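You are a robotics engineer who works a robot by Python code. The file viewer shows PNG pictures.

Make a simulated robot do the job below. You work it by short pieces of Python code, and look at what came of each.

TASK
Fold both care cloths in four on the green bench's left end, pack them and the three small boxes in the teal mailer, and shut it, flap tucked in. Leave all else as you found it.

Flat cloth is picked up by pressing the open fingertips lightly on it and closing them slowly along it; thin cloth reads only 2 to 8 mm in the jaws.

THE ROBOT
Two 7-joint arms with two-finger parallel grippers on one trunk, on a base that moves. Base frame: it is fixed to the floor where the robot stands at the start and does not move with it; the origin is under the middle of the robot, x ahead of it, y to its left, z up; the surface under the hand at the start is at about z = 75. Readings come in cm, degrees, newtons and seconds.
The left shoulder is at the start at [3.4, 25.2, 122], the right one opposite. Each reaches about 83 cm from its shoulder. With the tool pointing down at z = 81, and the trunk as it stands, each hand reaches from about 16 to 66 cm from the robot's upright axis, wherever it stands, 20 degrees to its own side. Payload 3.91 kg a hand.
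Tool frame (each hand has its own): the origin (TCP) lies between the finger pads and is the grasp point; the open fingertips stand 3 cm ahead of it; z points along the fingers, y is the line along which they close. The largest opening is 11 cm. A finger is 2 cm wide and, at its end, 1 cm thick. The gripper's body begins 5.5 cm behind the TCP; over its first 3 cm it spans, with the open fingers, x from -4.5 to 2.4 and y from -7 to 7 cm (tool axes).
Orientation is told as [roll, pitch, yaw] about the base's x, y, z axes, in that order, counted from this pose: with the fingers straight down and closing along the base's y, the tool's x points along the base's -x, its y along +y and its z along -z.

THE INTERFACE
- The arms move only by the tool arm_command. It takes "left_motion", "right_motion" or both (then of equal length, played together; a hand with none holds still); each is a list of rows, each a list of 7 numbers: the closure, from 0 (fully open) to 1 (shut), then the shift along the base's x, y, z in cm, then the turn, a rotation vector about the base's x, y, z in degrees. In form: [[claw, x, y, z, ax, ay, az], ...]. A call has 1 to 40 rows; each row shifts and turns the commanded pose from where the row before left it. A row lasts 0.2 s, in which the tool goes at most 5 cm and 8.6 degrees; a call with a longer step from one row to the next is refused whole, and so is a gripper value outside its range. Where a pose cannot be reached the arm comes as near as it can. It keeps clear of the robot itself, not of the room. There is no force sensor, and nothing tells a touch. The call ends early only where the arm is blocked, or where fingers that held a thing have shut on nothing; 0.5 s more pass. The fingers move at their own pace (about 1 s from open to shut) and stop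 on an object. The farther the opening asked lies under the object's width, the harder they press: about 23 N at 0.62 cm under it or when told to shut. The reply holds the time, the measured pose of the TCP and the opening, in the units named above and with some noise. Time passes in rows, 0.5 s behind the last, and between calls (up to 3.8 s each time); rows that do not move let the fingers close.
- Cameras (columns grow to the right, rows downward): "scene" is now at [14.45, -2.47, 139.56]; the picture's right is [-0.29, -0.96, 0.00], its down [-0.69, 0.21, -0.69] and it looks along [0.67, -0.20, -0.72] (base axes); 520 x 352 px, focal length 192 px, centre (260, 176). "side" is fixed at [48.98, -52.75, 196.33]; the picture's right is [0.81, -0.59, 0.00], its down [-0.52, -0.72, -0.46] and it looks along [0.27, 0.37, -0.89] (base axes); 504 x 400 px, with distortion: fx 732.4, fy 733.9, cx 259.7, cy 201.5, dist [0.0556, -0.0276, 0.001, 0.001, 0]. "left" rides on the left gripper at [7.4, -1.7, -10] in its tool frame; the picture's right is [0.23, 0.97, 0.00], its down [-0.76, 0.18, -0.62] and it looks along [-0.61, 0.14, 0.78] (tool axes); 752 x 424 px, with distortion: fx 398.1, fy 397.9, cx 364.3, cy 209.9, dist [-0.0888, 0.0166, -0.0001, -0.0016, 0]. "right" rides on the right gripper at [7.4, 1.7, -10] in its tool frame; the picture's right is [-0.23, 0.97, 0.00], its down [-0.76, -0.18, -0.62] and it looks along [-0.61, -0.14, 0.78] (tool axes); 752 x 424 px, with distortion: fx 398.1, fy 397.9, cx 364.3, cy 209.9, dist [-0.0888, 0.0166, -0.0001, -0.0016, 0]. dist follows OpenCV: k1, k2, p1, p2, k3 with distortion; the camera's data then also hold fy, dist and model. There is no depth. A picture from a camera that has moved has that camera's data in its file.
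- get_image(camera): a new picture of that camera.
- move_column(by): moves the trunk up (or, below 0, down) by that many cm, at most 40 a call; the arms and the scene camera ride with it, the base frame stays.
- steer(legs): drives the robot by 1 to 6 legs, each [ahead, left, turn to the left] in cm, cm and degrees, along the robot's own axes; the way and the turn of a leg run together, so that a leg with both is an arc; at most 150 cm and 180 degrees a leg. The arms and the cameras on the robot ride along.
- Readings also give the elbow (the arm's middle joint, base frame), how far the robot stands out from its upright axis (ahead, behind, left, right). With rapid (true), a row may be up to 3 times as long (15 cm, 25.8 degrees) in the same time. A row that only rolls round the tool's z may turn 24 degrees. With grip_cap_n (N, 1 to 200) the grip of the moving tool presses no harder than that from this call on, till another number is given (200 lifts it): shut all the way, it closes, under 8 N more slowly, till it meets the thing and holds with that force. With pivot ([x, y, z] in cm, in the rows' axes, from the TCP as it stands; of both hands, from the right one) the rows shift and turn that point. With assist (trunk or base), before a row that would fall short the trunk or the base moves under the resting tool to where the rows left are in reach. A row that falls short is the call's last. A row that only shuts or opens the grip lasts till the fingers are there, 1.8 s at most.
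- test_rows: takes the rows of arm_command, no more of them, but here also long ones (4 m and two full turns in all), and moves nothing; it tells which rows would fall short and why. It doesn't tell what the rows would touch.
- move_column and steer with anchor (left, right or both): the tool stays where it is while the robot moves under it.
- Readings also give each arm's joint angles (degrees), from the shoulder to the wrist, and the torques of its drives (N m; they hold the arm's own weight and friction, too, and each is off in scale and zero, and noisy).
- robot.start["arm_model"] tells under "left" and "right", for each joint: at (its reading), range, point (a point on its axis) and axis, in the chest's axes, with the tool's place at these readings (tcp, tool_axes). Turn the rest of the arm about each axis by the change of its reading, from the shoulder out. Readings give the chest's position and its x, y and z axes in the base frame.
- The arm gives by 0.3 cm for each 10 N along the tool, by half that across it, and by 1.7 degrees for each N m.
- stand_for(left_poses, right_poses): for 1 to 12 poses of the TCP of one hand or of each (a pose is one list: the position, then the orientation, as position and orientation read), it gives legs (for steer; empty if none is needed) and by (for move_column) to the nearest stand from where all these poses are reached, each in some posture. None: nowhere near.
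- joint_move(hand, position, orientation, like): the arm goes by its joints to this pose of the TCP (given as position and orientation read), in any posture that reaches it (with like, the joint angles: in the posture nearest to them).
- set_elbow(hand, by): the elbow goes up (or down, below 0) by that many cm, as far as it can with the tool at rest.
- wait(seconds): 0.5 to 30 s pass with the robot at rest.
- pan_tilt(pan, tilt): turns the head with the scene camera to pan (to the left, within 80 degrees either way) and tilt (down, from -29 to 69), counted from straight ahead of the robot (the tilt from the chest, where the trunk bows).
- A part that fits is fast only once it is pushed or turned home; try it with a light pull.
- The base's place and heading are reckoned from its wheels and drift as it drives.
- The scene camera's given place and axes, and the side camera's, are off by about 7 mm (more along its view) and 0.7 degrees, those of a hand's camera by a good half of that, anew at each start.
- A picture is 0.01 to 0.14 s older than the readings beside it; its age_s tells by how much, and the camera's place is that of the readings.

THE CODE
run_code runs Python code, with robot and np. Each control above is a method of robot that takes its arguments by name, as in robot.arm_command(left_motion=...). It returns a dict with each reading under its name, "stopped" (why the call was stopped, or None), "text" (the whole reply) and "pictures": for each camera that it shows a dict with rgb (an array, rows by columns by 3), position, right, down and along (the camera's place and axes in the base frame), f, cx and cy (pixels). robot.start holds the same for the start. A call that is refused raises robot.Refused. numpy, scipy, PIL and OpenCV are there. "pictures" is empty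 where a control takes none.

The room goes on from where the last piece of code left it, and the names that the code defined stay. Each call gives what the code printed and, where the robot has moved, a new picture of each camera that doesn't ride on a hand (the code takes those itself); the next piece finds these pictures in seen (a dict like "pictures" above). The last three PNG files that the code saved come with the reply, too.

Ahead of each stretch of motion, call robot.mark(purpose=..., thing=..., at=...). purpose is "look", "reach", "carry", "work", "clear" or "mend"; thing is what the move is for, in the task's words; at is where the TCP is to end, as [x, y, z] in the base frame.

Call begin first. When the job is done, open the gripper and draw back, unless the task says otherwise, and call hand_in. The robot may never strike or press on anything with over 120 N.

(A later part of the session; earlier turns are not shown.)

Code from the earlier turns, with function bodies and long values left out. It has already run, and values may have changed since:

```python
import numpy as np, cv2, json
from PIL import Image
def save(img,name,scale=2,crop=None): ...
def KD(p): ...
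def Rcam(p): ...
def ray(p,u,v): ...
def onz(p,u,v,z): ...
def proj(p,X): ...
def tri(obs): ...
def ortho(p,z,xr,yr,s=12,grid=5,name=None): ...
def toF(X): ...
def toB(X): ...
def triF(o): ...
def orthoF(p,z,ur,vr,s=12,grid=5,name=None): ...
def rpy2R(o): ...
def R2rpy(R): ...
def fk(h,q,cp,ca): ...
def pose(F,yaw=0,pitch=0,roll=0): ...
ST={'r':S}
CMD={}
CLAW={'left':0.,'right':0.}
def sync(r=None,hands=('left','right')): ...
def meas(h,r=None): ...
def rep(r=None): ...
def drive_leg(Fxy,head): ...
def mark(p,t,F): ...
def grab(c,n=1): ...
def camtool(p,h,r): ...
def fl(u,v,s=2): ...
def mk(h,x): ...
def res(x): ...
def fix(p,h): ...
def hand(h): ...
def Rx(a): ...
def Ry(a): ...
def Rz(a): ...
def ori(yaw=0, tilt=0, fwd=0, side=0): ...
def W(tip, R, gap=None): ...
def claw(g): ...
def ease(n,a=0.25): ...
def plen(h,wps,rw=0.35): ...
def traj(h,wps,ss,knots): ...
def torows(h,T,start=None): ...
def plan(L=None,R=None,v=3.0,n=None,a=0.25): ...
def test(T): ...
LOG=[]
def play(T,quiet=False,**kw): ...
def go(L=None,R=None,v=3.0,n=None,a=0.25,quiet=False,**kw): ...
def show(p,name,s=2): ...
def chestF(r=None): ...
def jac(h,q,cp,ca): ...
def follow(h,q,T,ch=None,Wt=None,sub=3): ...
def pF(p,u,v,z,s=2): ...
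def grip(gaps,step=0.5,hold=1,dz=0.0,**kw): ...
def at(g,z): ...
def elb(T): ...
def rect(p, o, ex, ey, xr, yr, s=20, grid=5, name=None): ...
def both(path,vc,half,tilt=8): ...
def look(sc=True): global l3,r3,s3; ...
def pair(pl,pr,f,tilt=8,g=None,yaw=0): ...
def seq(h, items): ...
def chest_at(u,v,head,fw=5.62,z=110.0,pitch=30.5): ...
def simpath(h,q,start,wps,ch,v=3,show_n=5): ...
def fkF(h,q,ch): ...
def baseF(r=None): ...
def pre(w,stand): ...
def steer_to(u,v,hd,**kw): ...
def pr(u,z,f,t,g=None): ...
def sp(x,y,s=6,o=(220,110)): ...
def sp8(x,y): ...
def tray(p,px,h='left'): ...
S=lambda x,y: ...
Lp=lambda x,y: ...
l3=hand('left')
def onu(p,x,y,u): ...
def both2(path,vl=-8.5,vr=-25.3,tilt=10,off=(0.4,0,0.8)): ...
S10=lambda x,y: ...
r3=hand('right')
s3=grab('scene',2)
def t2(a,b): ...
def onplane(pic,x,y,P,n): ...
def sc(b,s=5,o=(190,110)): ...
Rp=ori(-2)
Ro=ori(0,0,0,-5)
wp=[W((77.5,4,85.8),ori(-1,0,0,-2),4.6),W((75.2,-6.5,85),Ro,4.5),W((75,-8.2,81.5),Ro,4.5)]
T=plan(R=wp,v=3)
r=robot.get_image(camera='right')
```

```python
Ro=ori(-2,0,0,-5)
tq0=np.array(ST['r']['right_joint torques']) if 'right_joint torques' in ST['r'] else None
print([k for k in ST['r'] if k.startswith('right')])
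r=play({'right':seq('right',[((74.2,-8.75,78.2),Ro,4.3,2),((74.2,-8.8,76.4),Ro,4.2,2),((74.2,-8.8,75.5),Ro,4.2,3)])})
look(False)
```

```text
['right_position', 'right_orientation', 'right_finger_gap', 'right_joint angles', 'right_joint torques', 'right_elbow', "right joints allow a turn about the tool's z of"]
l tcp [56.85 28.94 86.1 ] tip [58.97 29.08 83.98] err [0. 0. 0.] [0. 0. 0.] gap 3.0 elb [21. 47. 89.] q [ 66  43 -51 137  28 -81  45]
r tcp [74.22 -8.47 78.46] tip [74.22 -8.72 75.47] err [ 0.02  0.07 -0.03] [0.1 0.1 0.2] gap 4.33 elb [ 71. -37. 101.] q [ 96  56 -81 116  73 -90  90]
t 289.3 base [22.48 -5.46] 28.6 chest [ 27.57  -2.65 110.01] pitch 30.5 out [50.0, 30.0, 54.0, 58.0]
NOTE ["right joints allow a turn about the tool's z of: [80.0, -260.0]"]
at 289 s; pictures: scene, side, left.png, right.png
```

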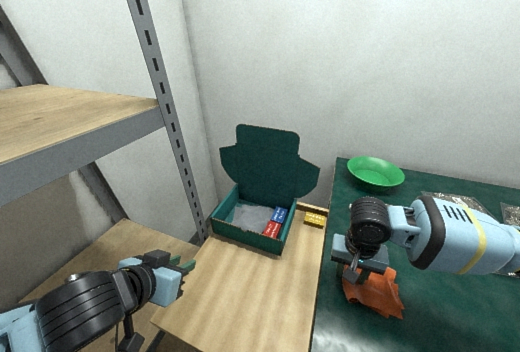

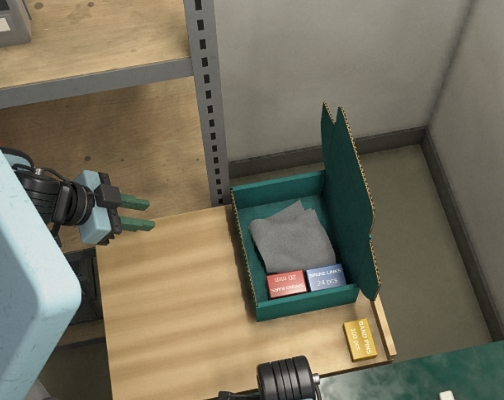

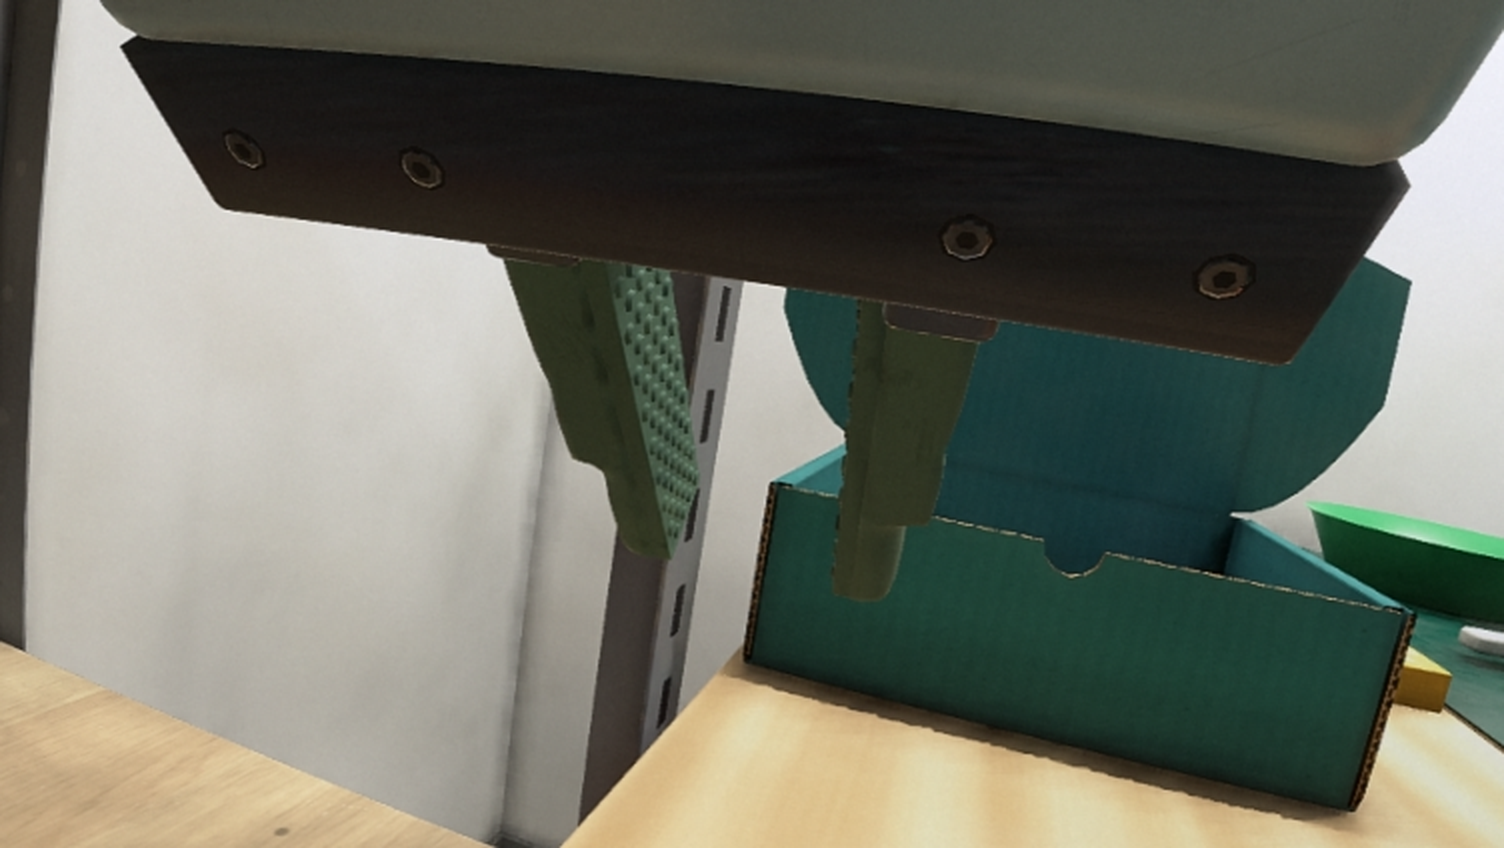

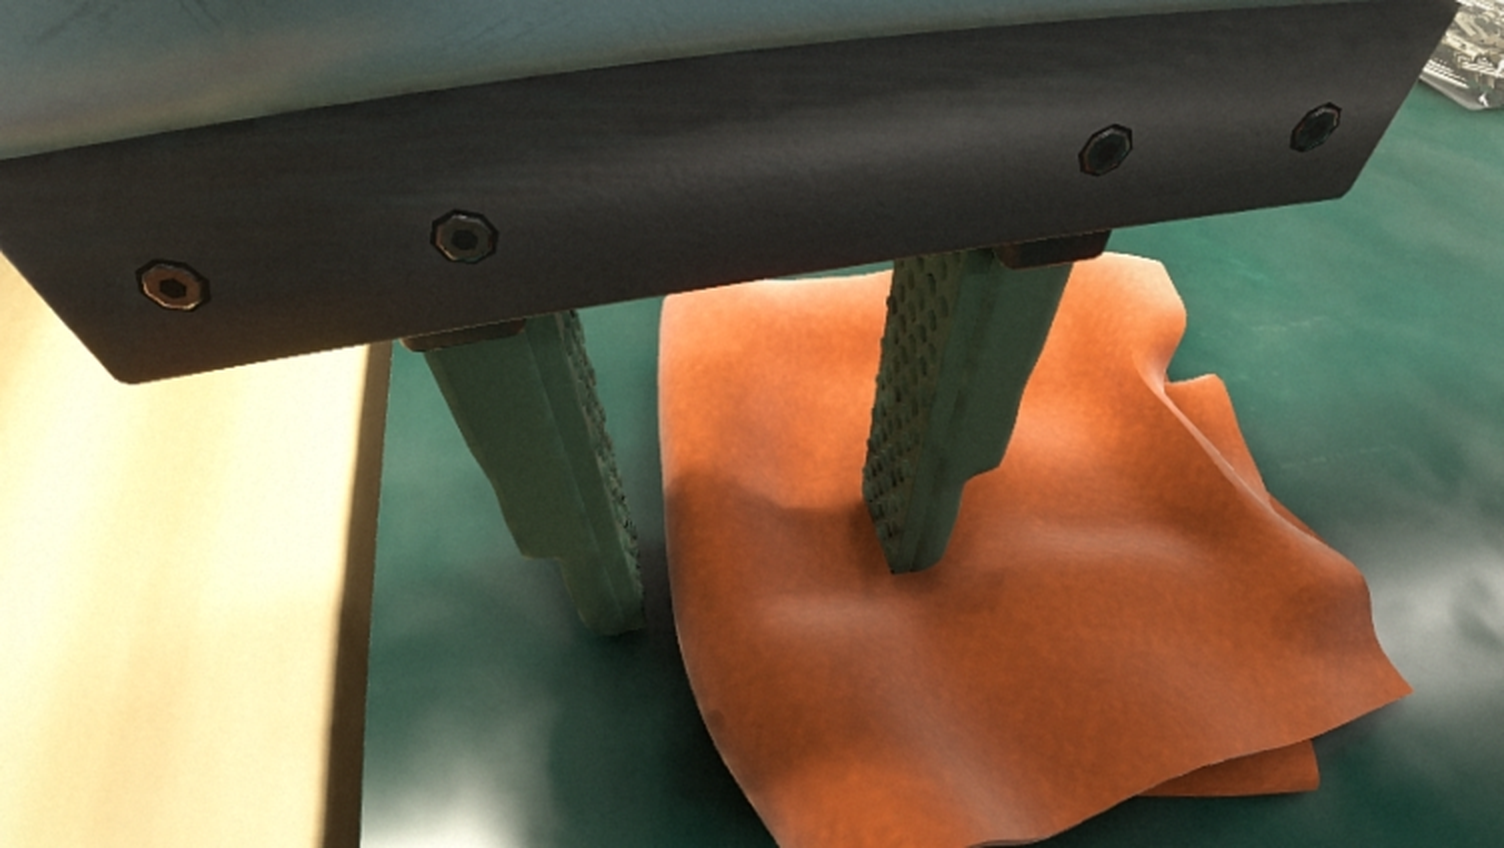

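```python
tq1=np.array(ST['r']['right_joint torques'])
r=play({'right':seq('right',[((74.2,-8.95,75.1),Ro,4.2,2)])})
print(tq1,np.array(r['right_joint torques']))
r3=hand('right'); show(r3,'right.png')
```

```text
l tcp [56.81 28.94 86.12] tip [58.93 29.09 84.  ] err [-0.04  0.01  0.02] [0. 0. 0.] gap 3.0 elb [21. 47. 89.] q [ 66  43 -51 137  28 -81  45]
r tcp [74.21 -8.47 78.43] tip [74.22 -8.71 75.44] err [0.01 0.22 0.34] [ 0.4 -0.   0.3] gap 4.3 elb [ 71. -37. 101.] q [ 96  56 -81 116  72 -90  90]
t 289.9 base [22.48 -5.46] 28.6 chest [ 27.53  -2.64 110.02] pitch 30.4 out [50.0, 30.0, 54.0, 58.0]
NOTE ["right joints allow a turn about the tool's z of: [80.0, -260.0]"]
[14.62  2.86  7.98  1.58 -0.15 -0.33 -0.12] [11.95  3.87  6.3   0.8  -0.48 -0.3  -0.14]
at 290 s; pictures: scene, side, right.png
```

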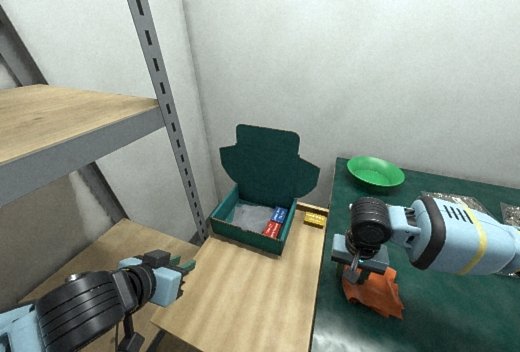

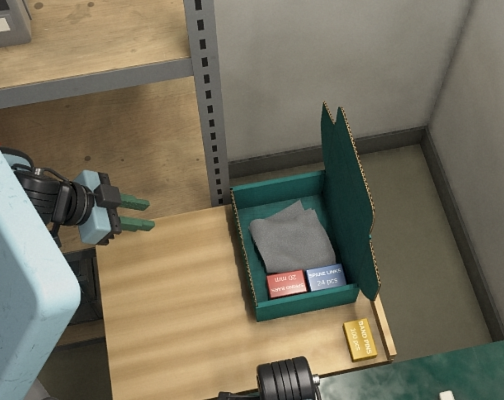

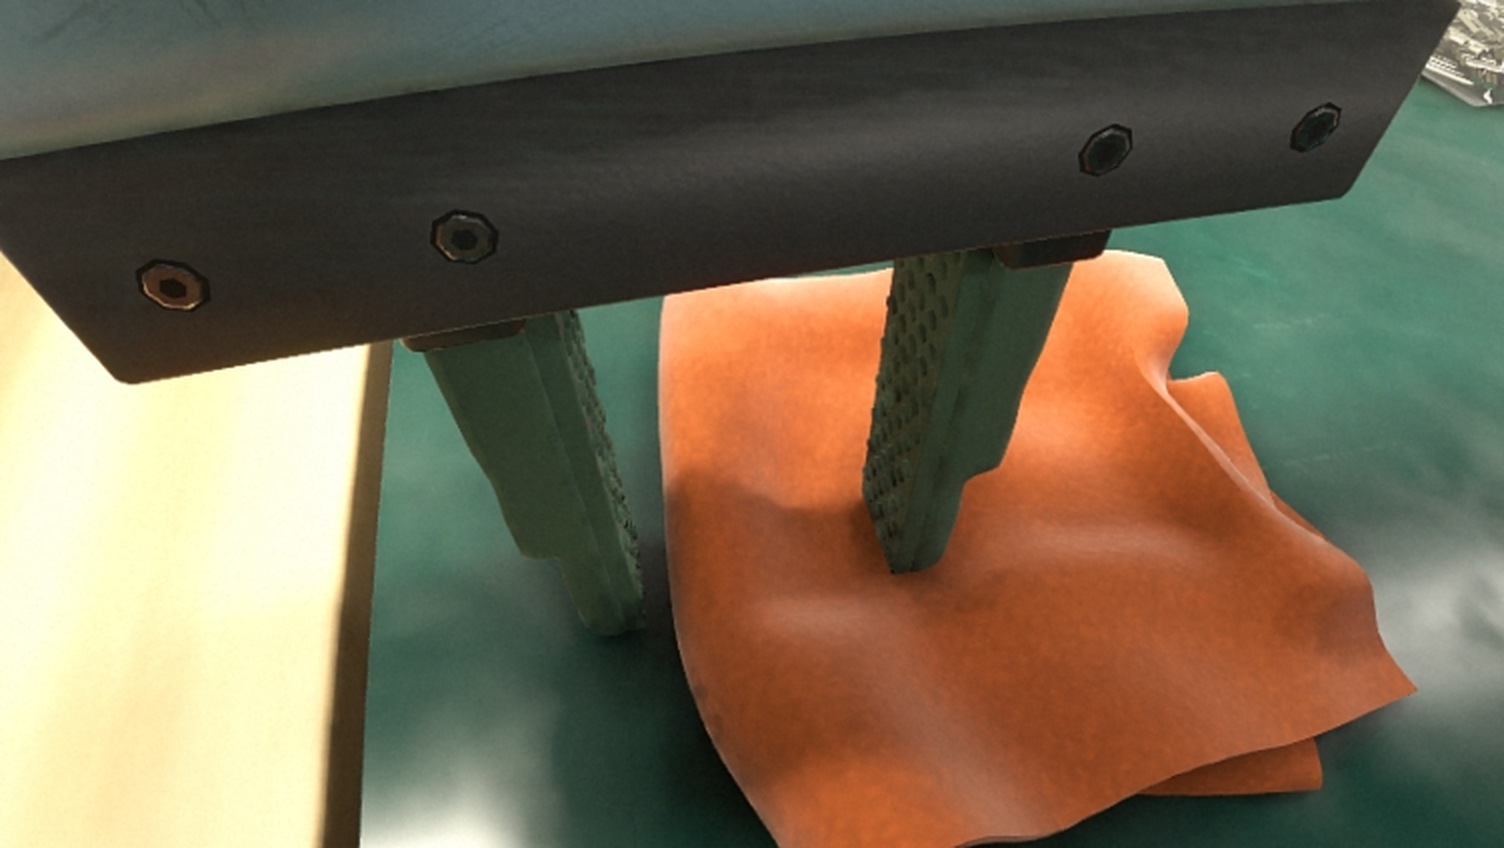

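```python
r=play({'right':seq('right',[((74.15,-10.6,75.25),Ro,0.7,7),((74.15,-10.62,75.25),Ro,0,1),((74.15,-10.62,75.25),Ro,0,1)])},grip_cap_n=200)
r3=hand('right'); show(r3,'r0.png')
mark('carry','orange care cloth',(74.2,-12.5,82))
go(R=[W((74.15,-10.8,77.5),Ro),W((74.15,-12.0,82),ori(-2,0,0,-3))],v=1.6)
look(True)
```

```text
l tcp [56.82 28.97 86.1 ] tip [58.94 29.11 83.98] err [-0.03  0.03  0.  ] [-0.1 -0.  -0.1] gap 3.0 elb [21. 47. 89.] q [ 66  43 -51 137  28 -81  45]
r tcp [ 74.22 -10.02  78.53] tip [ 74.24 -10.26  75.54] err [0.07 0.33 0.29] [ 0.5 -0.2 -0.1] gap 0.82 elb [ 70. -39. 101.] q [ 95  59 -80 118  72 -90  90]
t 296.6 base [22.48 -5.46] 28.6 chest [ 27.55  -2.61 110.01] pitch 30.5 out [50.0, 30.0, 54.0, 59.0]
NOTE ["right joints allow a turn about the tool's z of: [80.0, -260.0]"]
l tcp [56.85 28.93 86.11] tip [58.97 29.07 83.99] err [ 0.   -0.01  0.01] [0. 0. 0.] gap 3.0 elb [21. 47. 89.] q [ 66  43 -51 137  28 -81  45]
r tcp [ 74.15 -11.82  84.99] tip [ 74.15 -11.98  81.99] err [ 0.    0.02 -0.01] [-0.1  0.  -0.1] gap 0.34 elb [ 69. -41. 104.] q [101  64 -77 123  81 -94  89]
t 298.2 base [22.48 -5.46] 28.6 chest [ 27.58  -2.65 109.97] pitch 30.5 out [50.0, 30.0, 54.0, 61.0]
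NOTE ["right joints allow a turn about the tool's z of: [80.0, -260.0]"]
at 298 s; pictures: scene, side, left.png, right.png, scene.png
```

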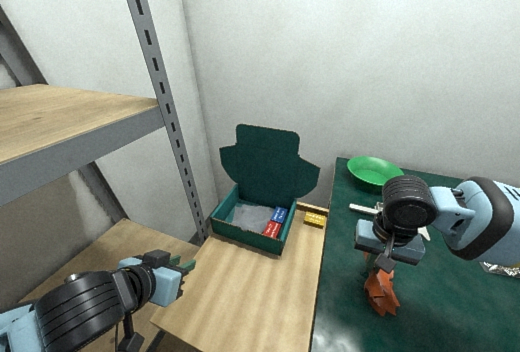

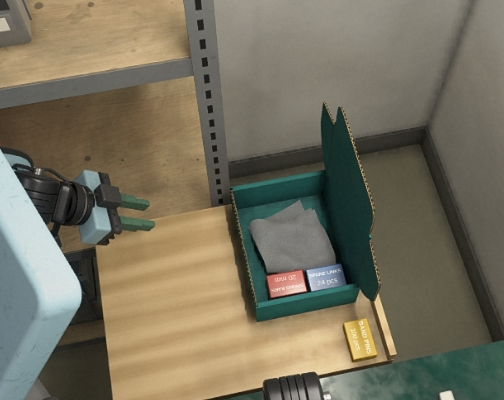

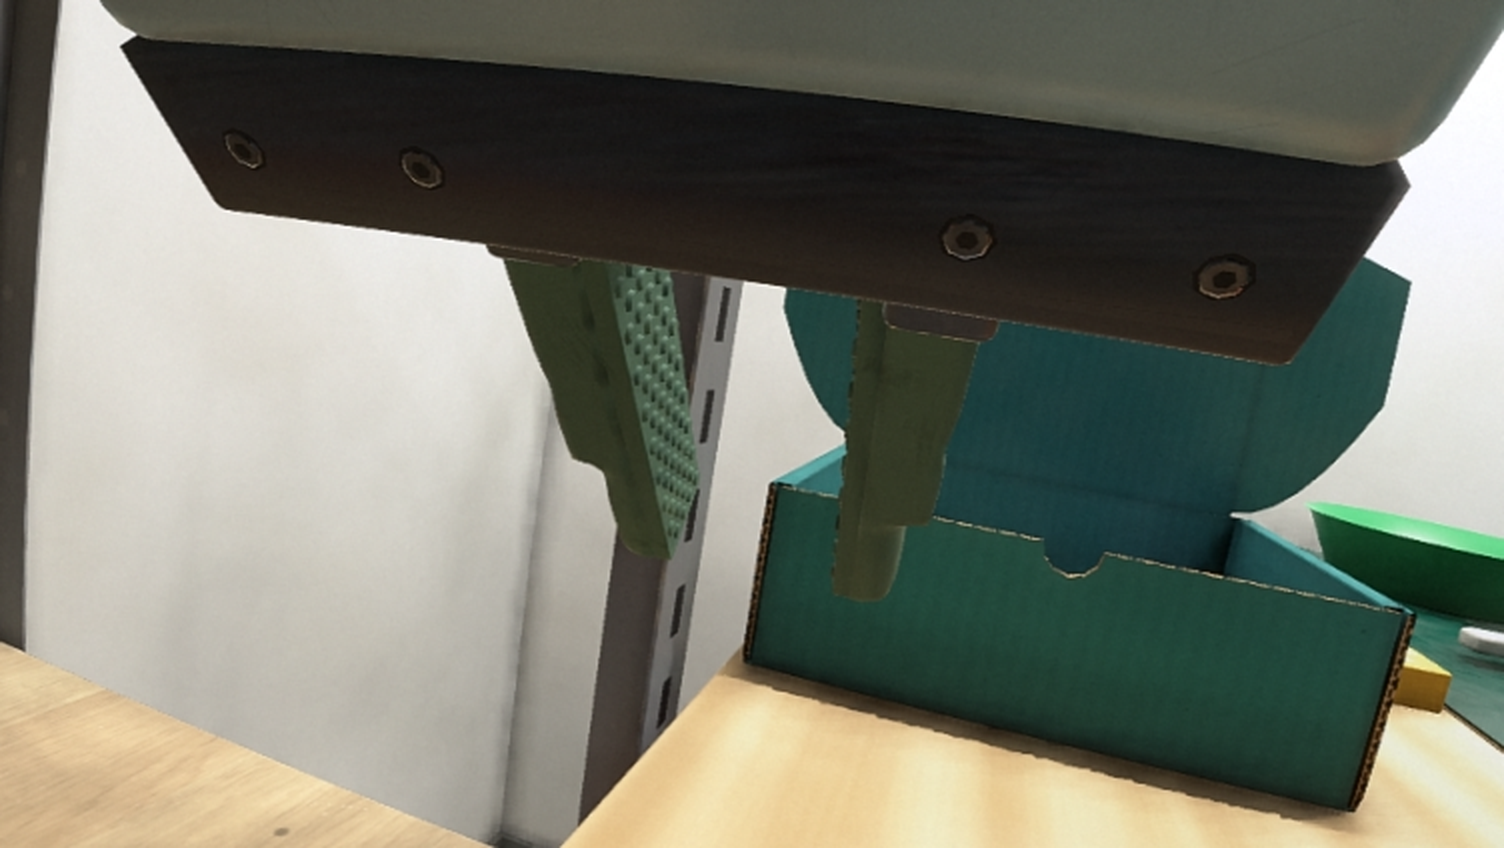

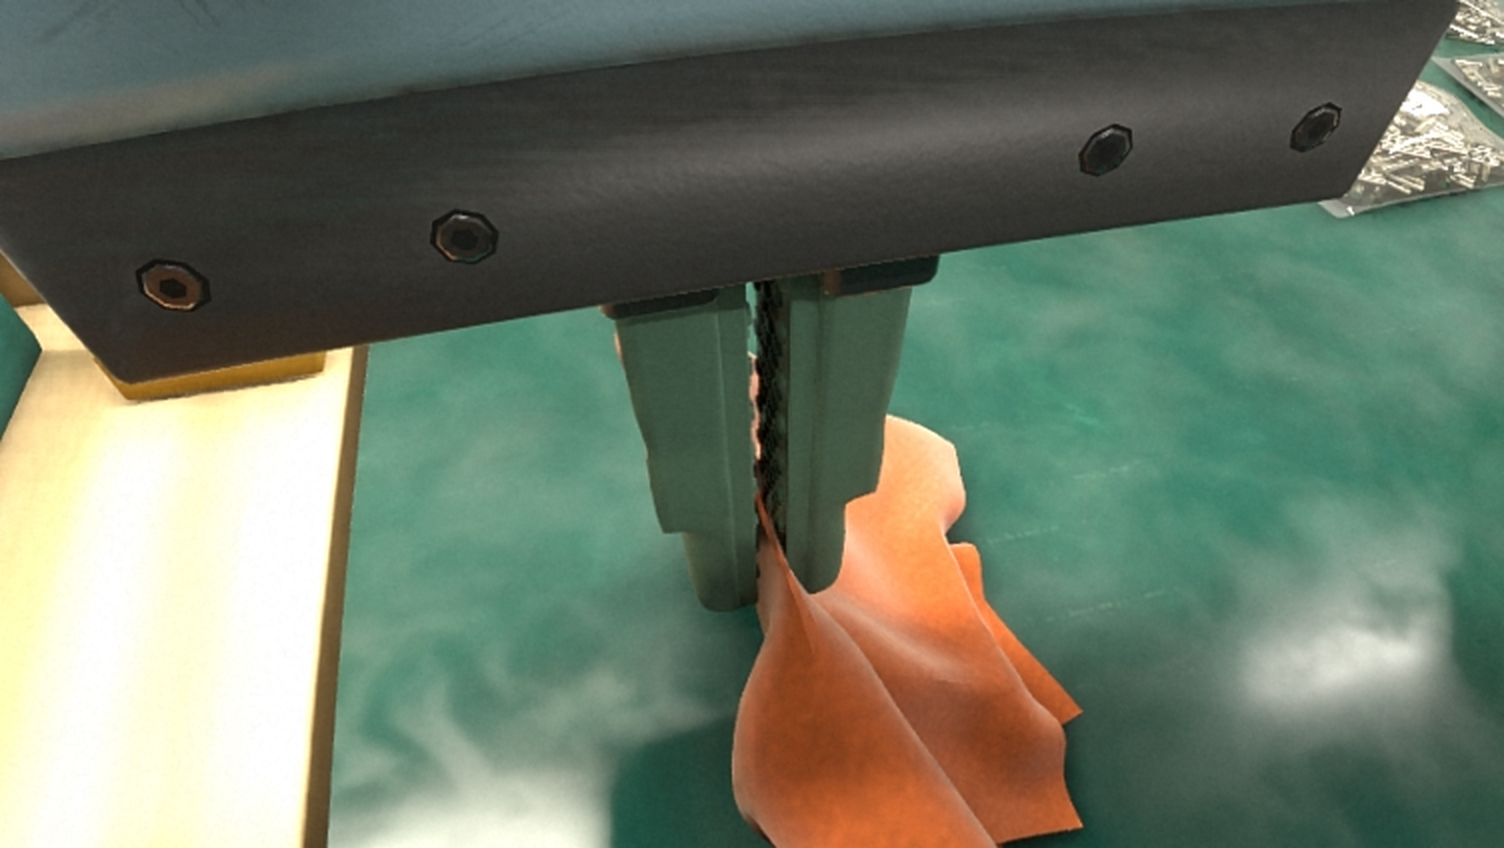

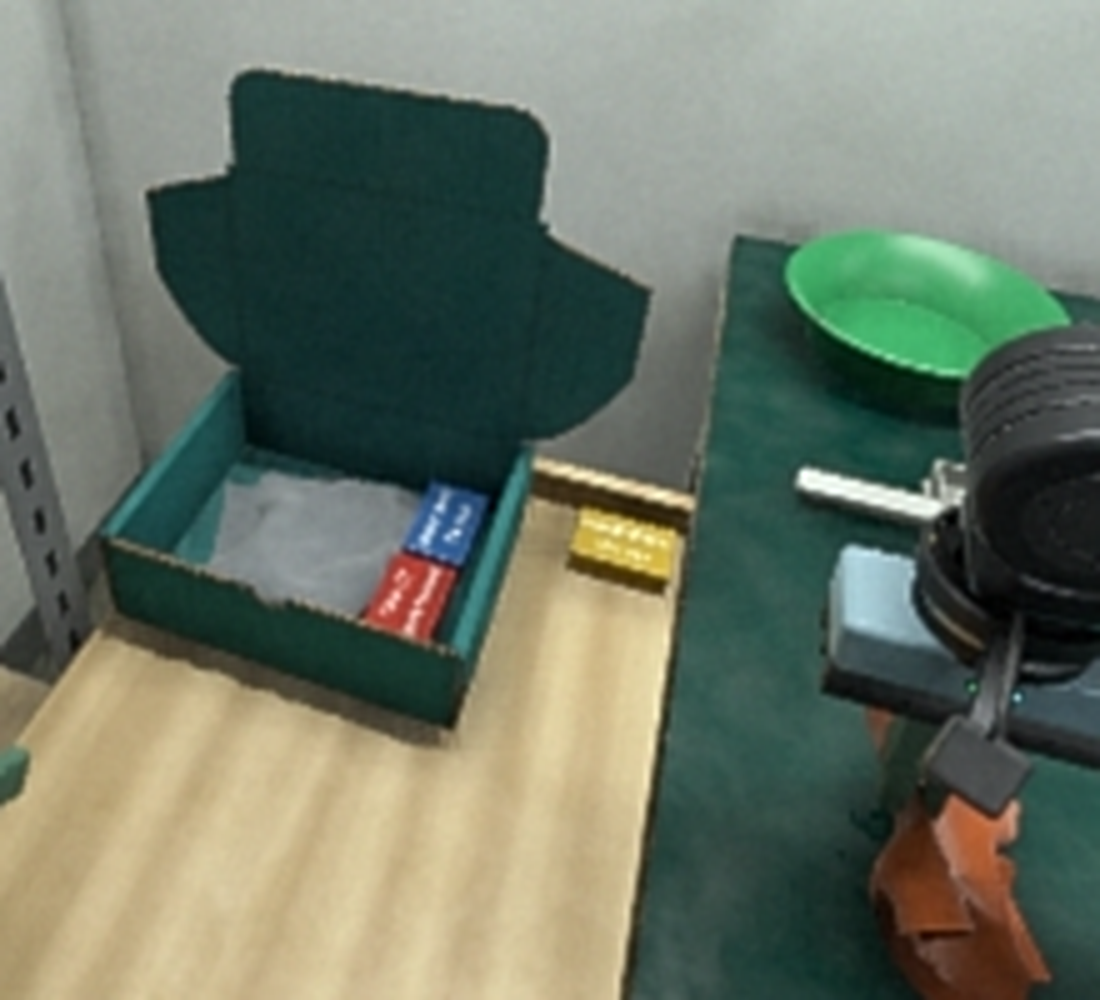

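```python
s8=grab('scene',10); save(s8['rgb'],'scene.png',12,(345,240,420,325))
print([(l['time_s'],l['right_finger_gap']) for l in LOG[-200:] if l['right_finger_gap']<1.0])
Image.open('r0.png').save('r1.png')
```

```text
[(17.6, 0.19), (22.7, 0.19), (28.6, 0.19), (30.8, 0.19), (33.4, 0.19), (35.8, 0.19), (37.9, 0.19), (39.5, 0.19), (67.3, 0.78), (71.0, 0.32), (75.8, 0.32), (79.2, 0.32), (96.8, 0.23), (98.8, 0.23), (104.0, 0.23), (111.1, 0.23), (114.2, 0.23), (117.6, 0.23), (126.6, 0.25), (131.1, 0.25), (144.6, 0.42), (147.3, 0.25), (155.8, 0.25), (162.3, 0.25), (164.4, 0.25), (168.2, 0.25), (171.4, 0.25), (176.2, 0.25), (184.3, 0.25), (187.5, 0.25), (192.1, 0.25), (194.7, 0.25), (197.0, 0.25), (235.0, 0.78), (236.5, 0.53), (238.1, 0.53), (239.7, 0.5), (252.9, 0.5), (257.3, 0.53), (258.2, 0.53), (296.6, 0.82), (298.2, 0.34)]
at 298 s; pictures: scene.png, r1.png
```

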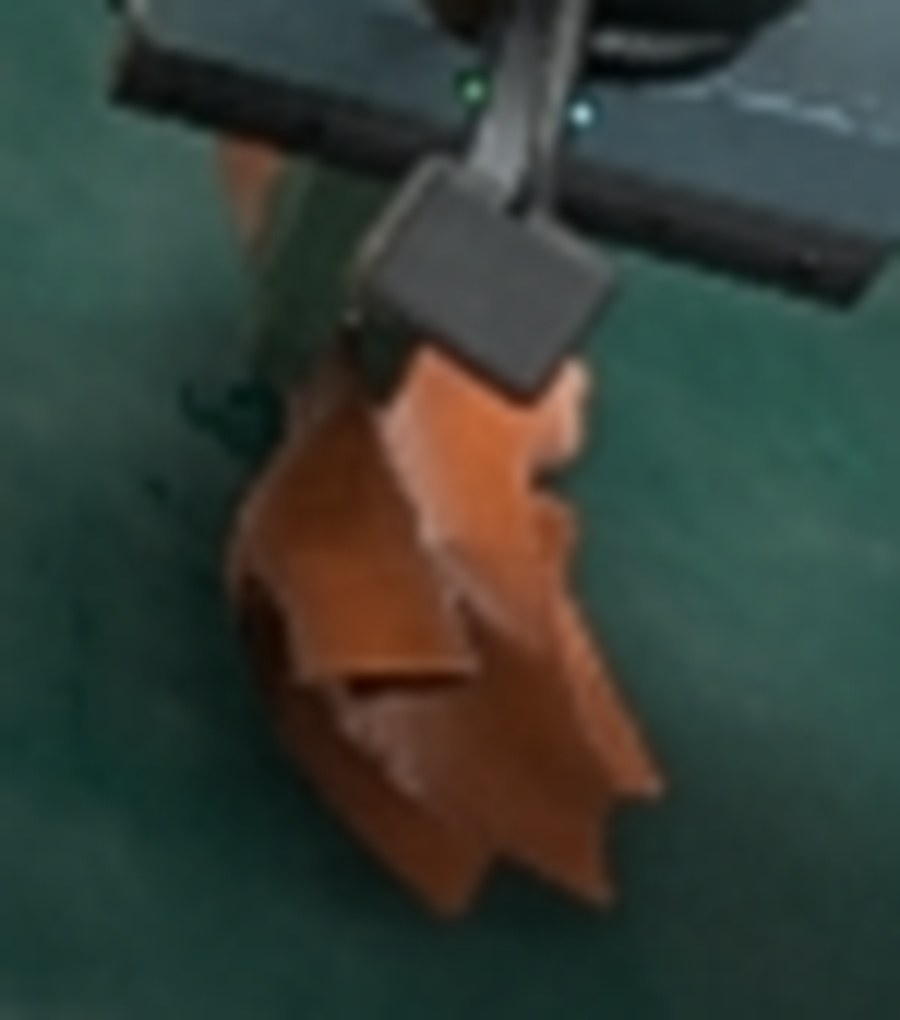

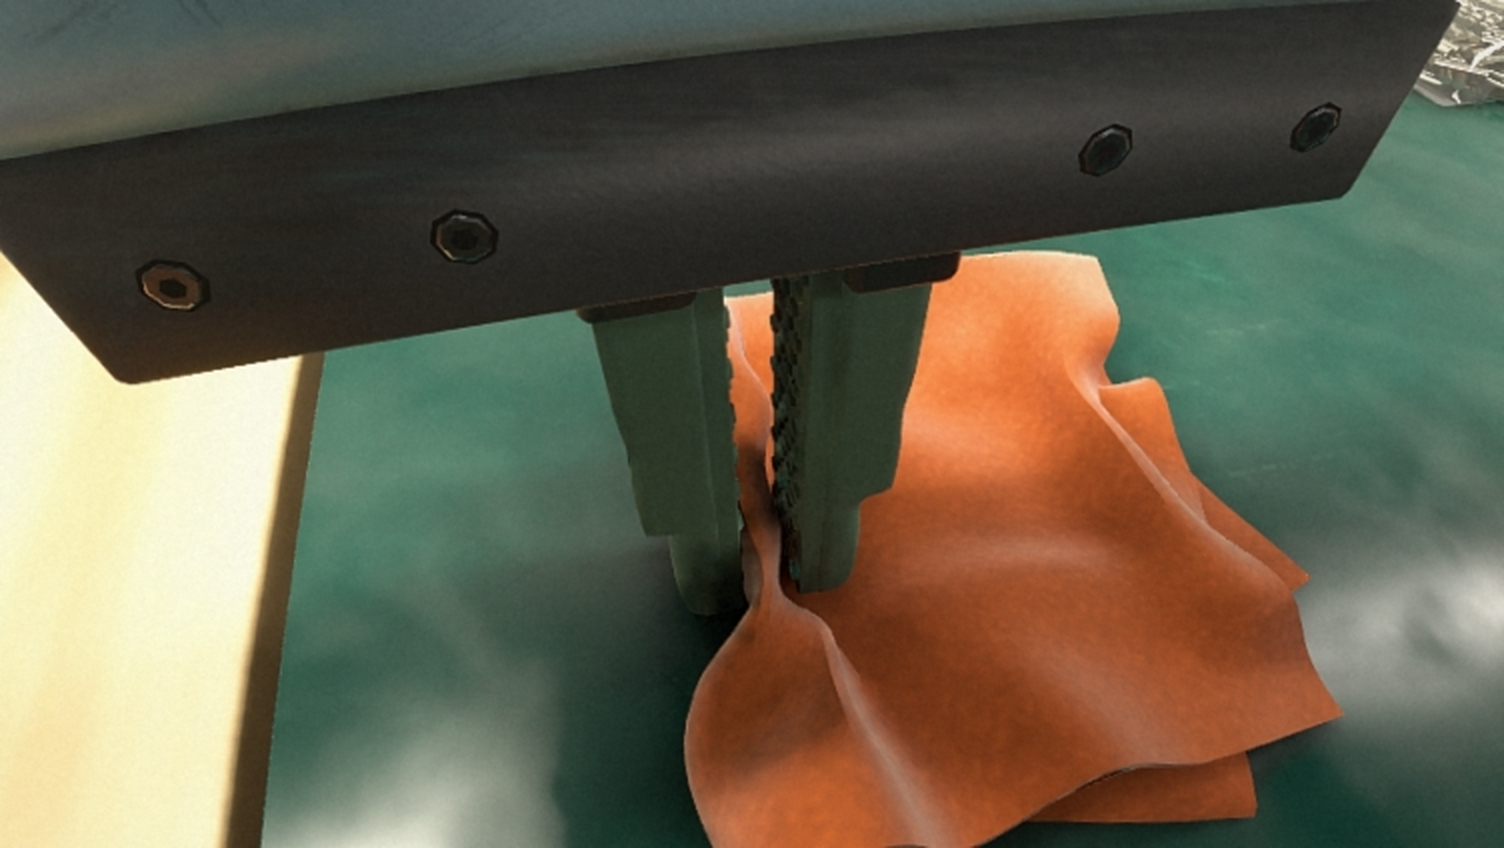

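```python
wp=[W((74.2,-13,87.5),ori(-2,0,0,-1)),W((75.5,-9,94.5),ori(-2,0,0,1)),W((79.5,8,96.3),ori(-2,0,0,7)),W((82.8,25.5,95.3),ori(-2,0,0,14))]
T=plan(R=wp,v=2.8); test(T)
mark('carry','orange care cloth',(82.8,25.5,95.3))
play(T); look(True)
```

```text
test 22 rows: every row is in reach
l tcp [56.85 28.94 86.1 ] tip [58.97 29.08 83.98] err [0. 0. 0.] [0. 0. 0.] gap 3.0 elb [21. 47. 89.] q [ 66  43 -51 137  28 -81  45]
r tcp [82.81 24.84 98.18] tip [82.82 25.56 95.27] err [ 0.01  0.07 -0.03] [-0.1 -0.2 -0.2] gap 0.34 elb [ 70.  -7. 110.] q [121   4 -72  47  82 -90  74]
t 303.0 base [22.48 -5.46] 28.6 chest [ 27.58  -2.63 109.95] pitch 30.5 out [71.0, 30.0, 54.0, 32.0]
NOTE ["right joints allow a turn about the tool's z of: [100.0, -240.0]"]
at 304 s; pictures: scene, side, left.png, right.png, scene.png
```

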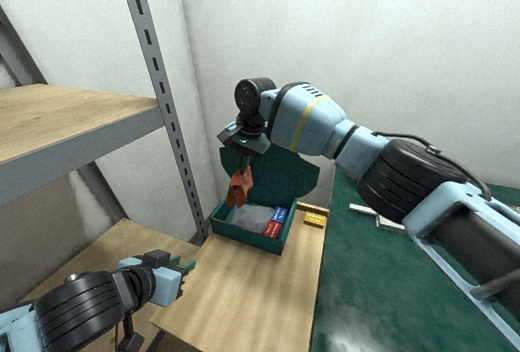

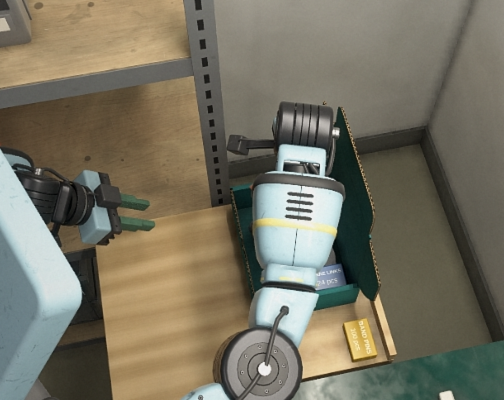

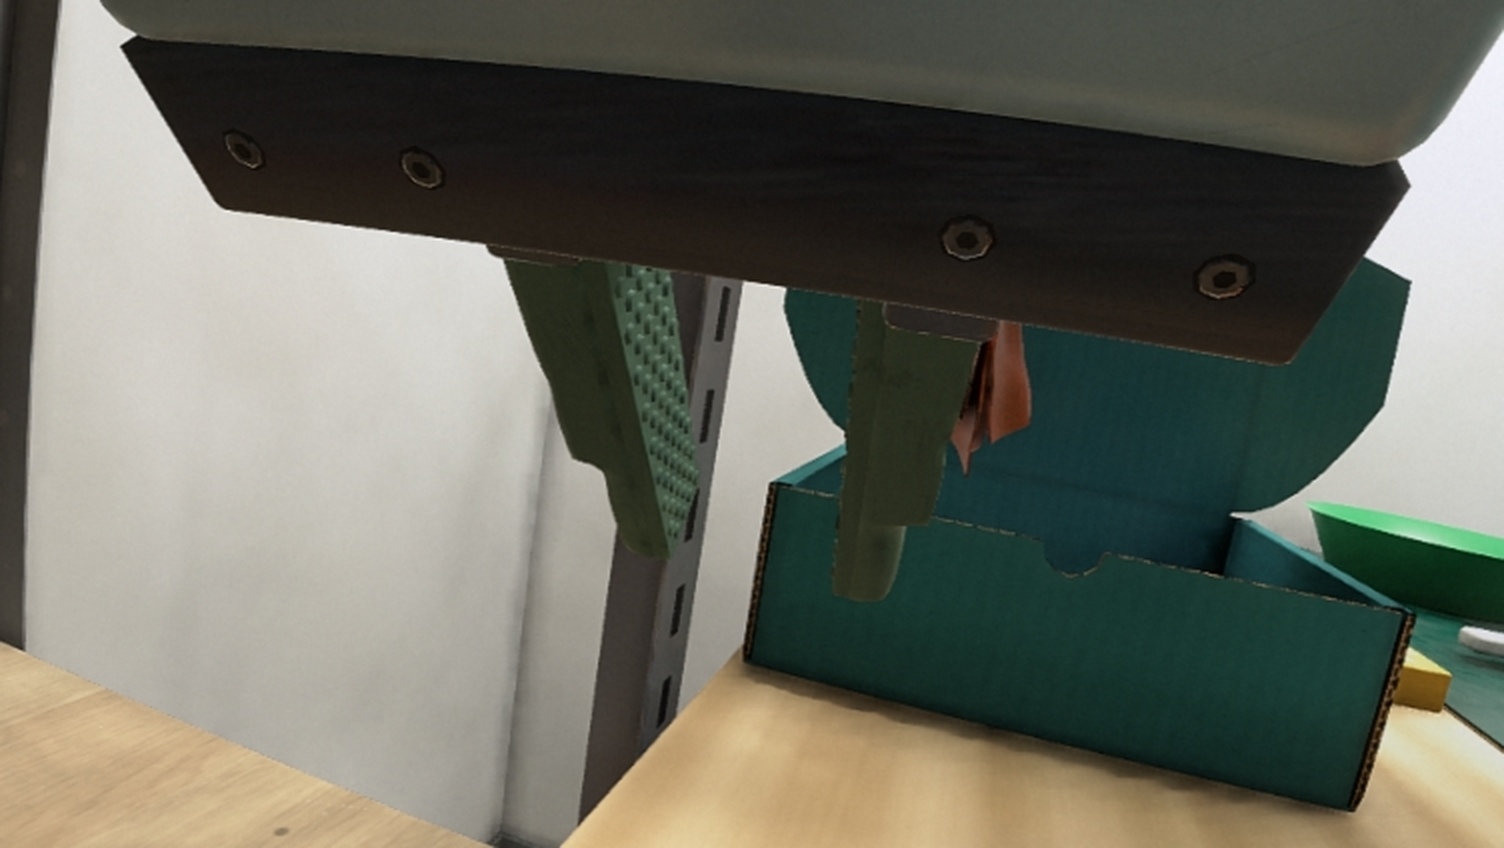

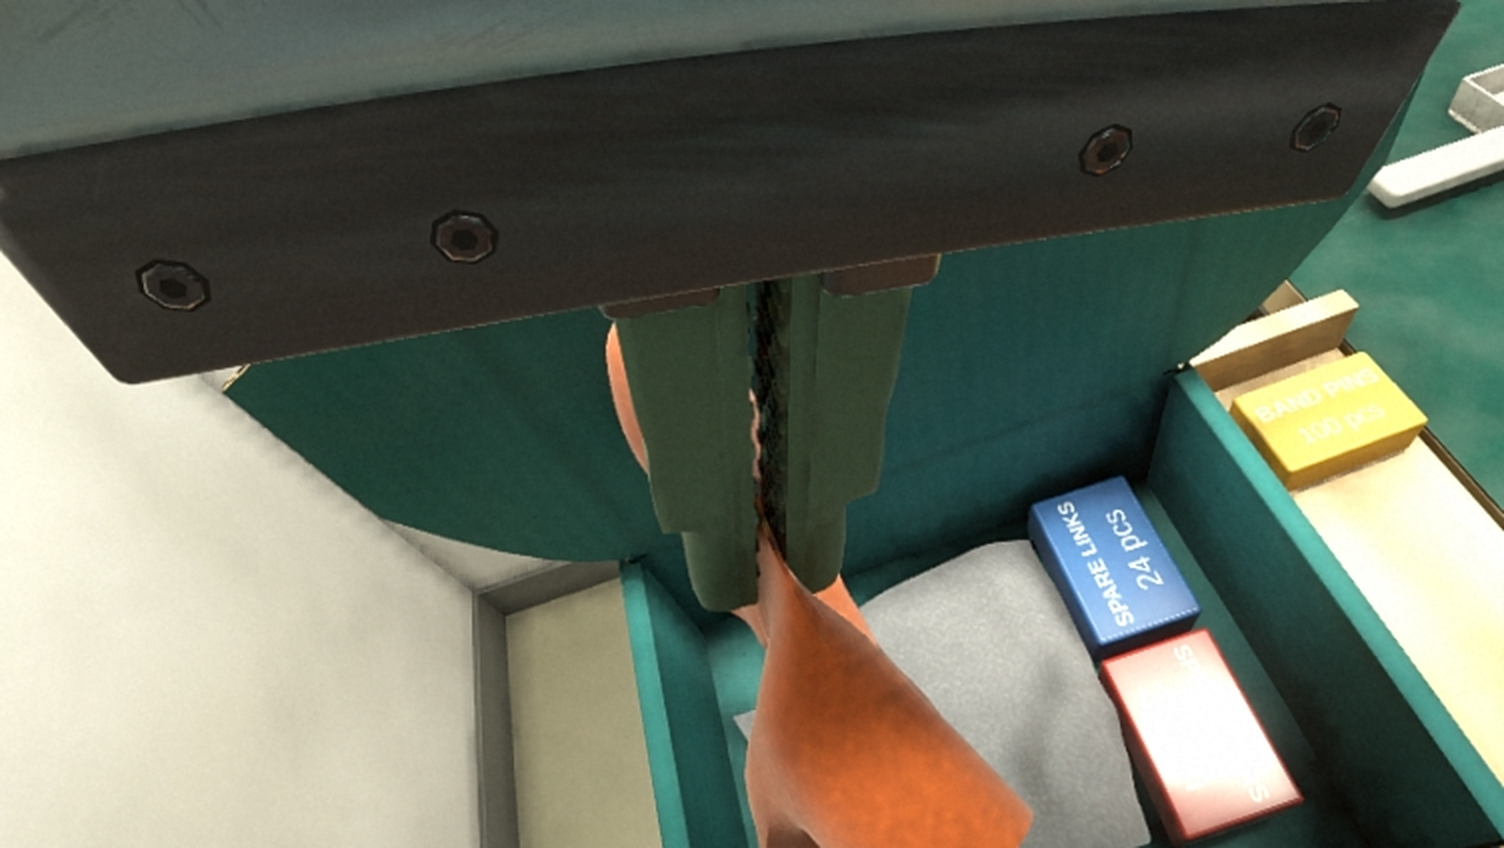

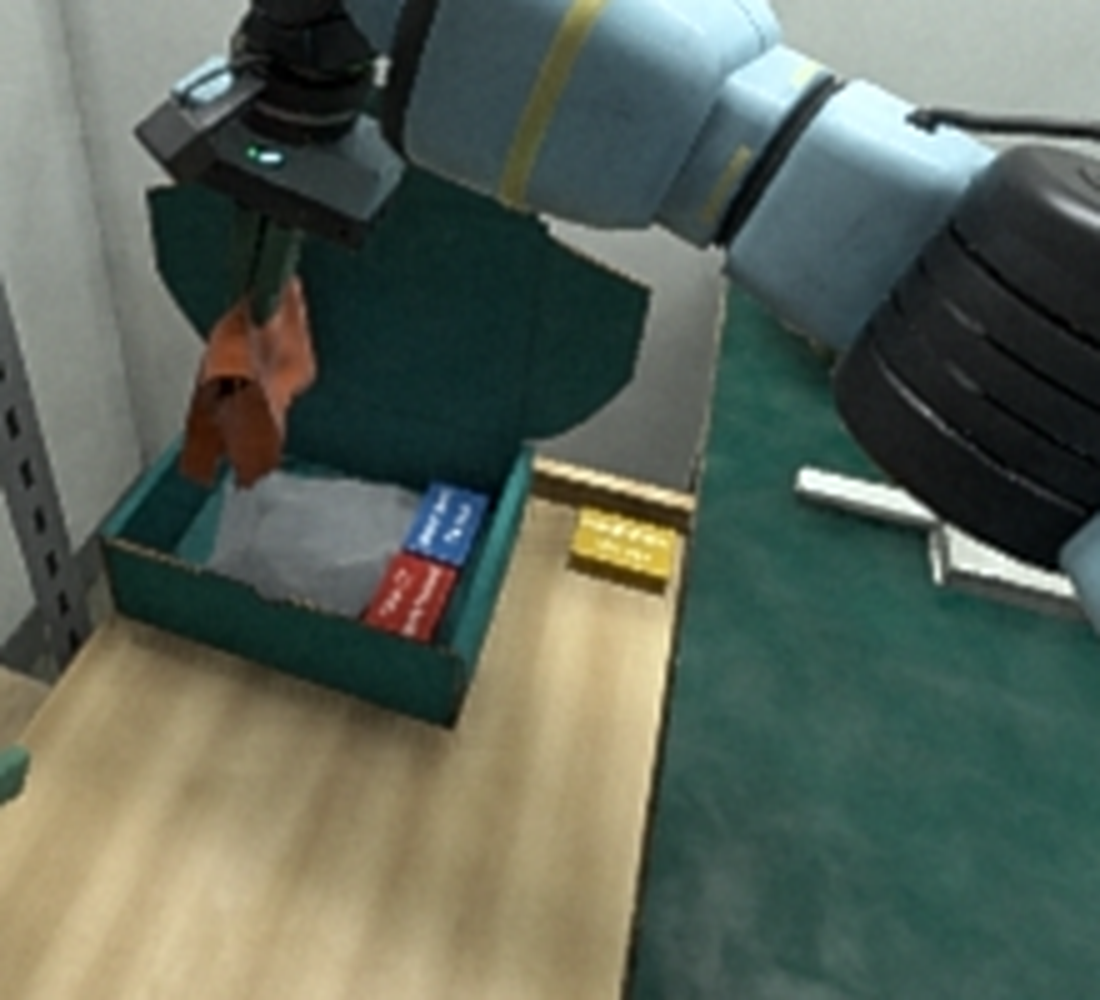

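```python
print(triF([(l3,*fl(992,443)),sc((245,487))]))
U=83.3
wp=[W((U,27.8,91.8),ori(-2,0,0,18)),W((U,29.3,88.9),ori(-2,0,0,22)),W((U,27.3,86.7),ori(-2,0,0,22)),W((U,23.8,84.1),ori(-2,0,0,20)),W((U,20.3,81.5),ori(-2,0,0,16)),W((U,17.9,79.7),ori(-2,0,0,12))]
T=plan(R=wp,v=1.5); test(T)
print(min((p-5.5*R[:,2]-7*R[:,1])[2] for p,R,c in T['right']))
mark('carry','orange care cloth',(U,17.3,78.6))
play(T); look(True)
```

```text
(array([80.6 , 25.  , 84.95]), [1.16, 1.16])
test 19 rows: every row is in reach
86.55975934980427
l tcp [56.85 28.93 86.11] tip [58.97 29.07 83.99] err [ 0.   -0.01  0.01] [0. 0. 0.] gap 3.0 elb [21. 47. 89.] q [ 66  43 -51 137  28 -81  45]
r tcp [83.26 17.29 82.62] tip [83.28 17.93 79.69] err [-0.04  0.02 -0.01] [ 0.3 -0.3 -0.1] gap 0.34 elb [ 73. -16. 101.] q [105  19 -77  68  77 -80  78]
t 307.8 base [22.48 -5.46] 28.6 chest [ 27.59  -2.64 109.93] pitch 30.5 out [68.0, 30.0, 54.0, 41.0]
NOTE ["right joints allow a turn about the tool's z of: [100.0, -250.0]"]
at 308 s; pictures: scene, side, left.png, right.png, scene.png
```

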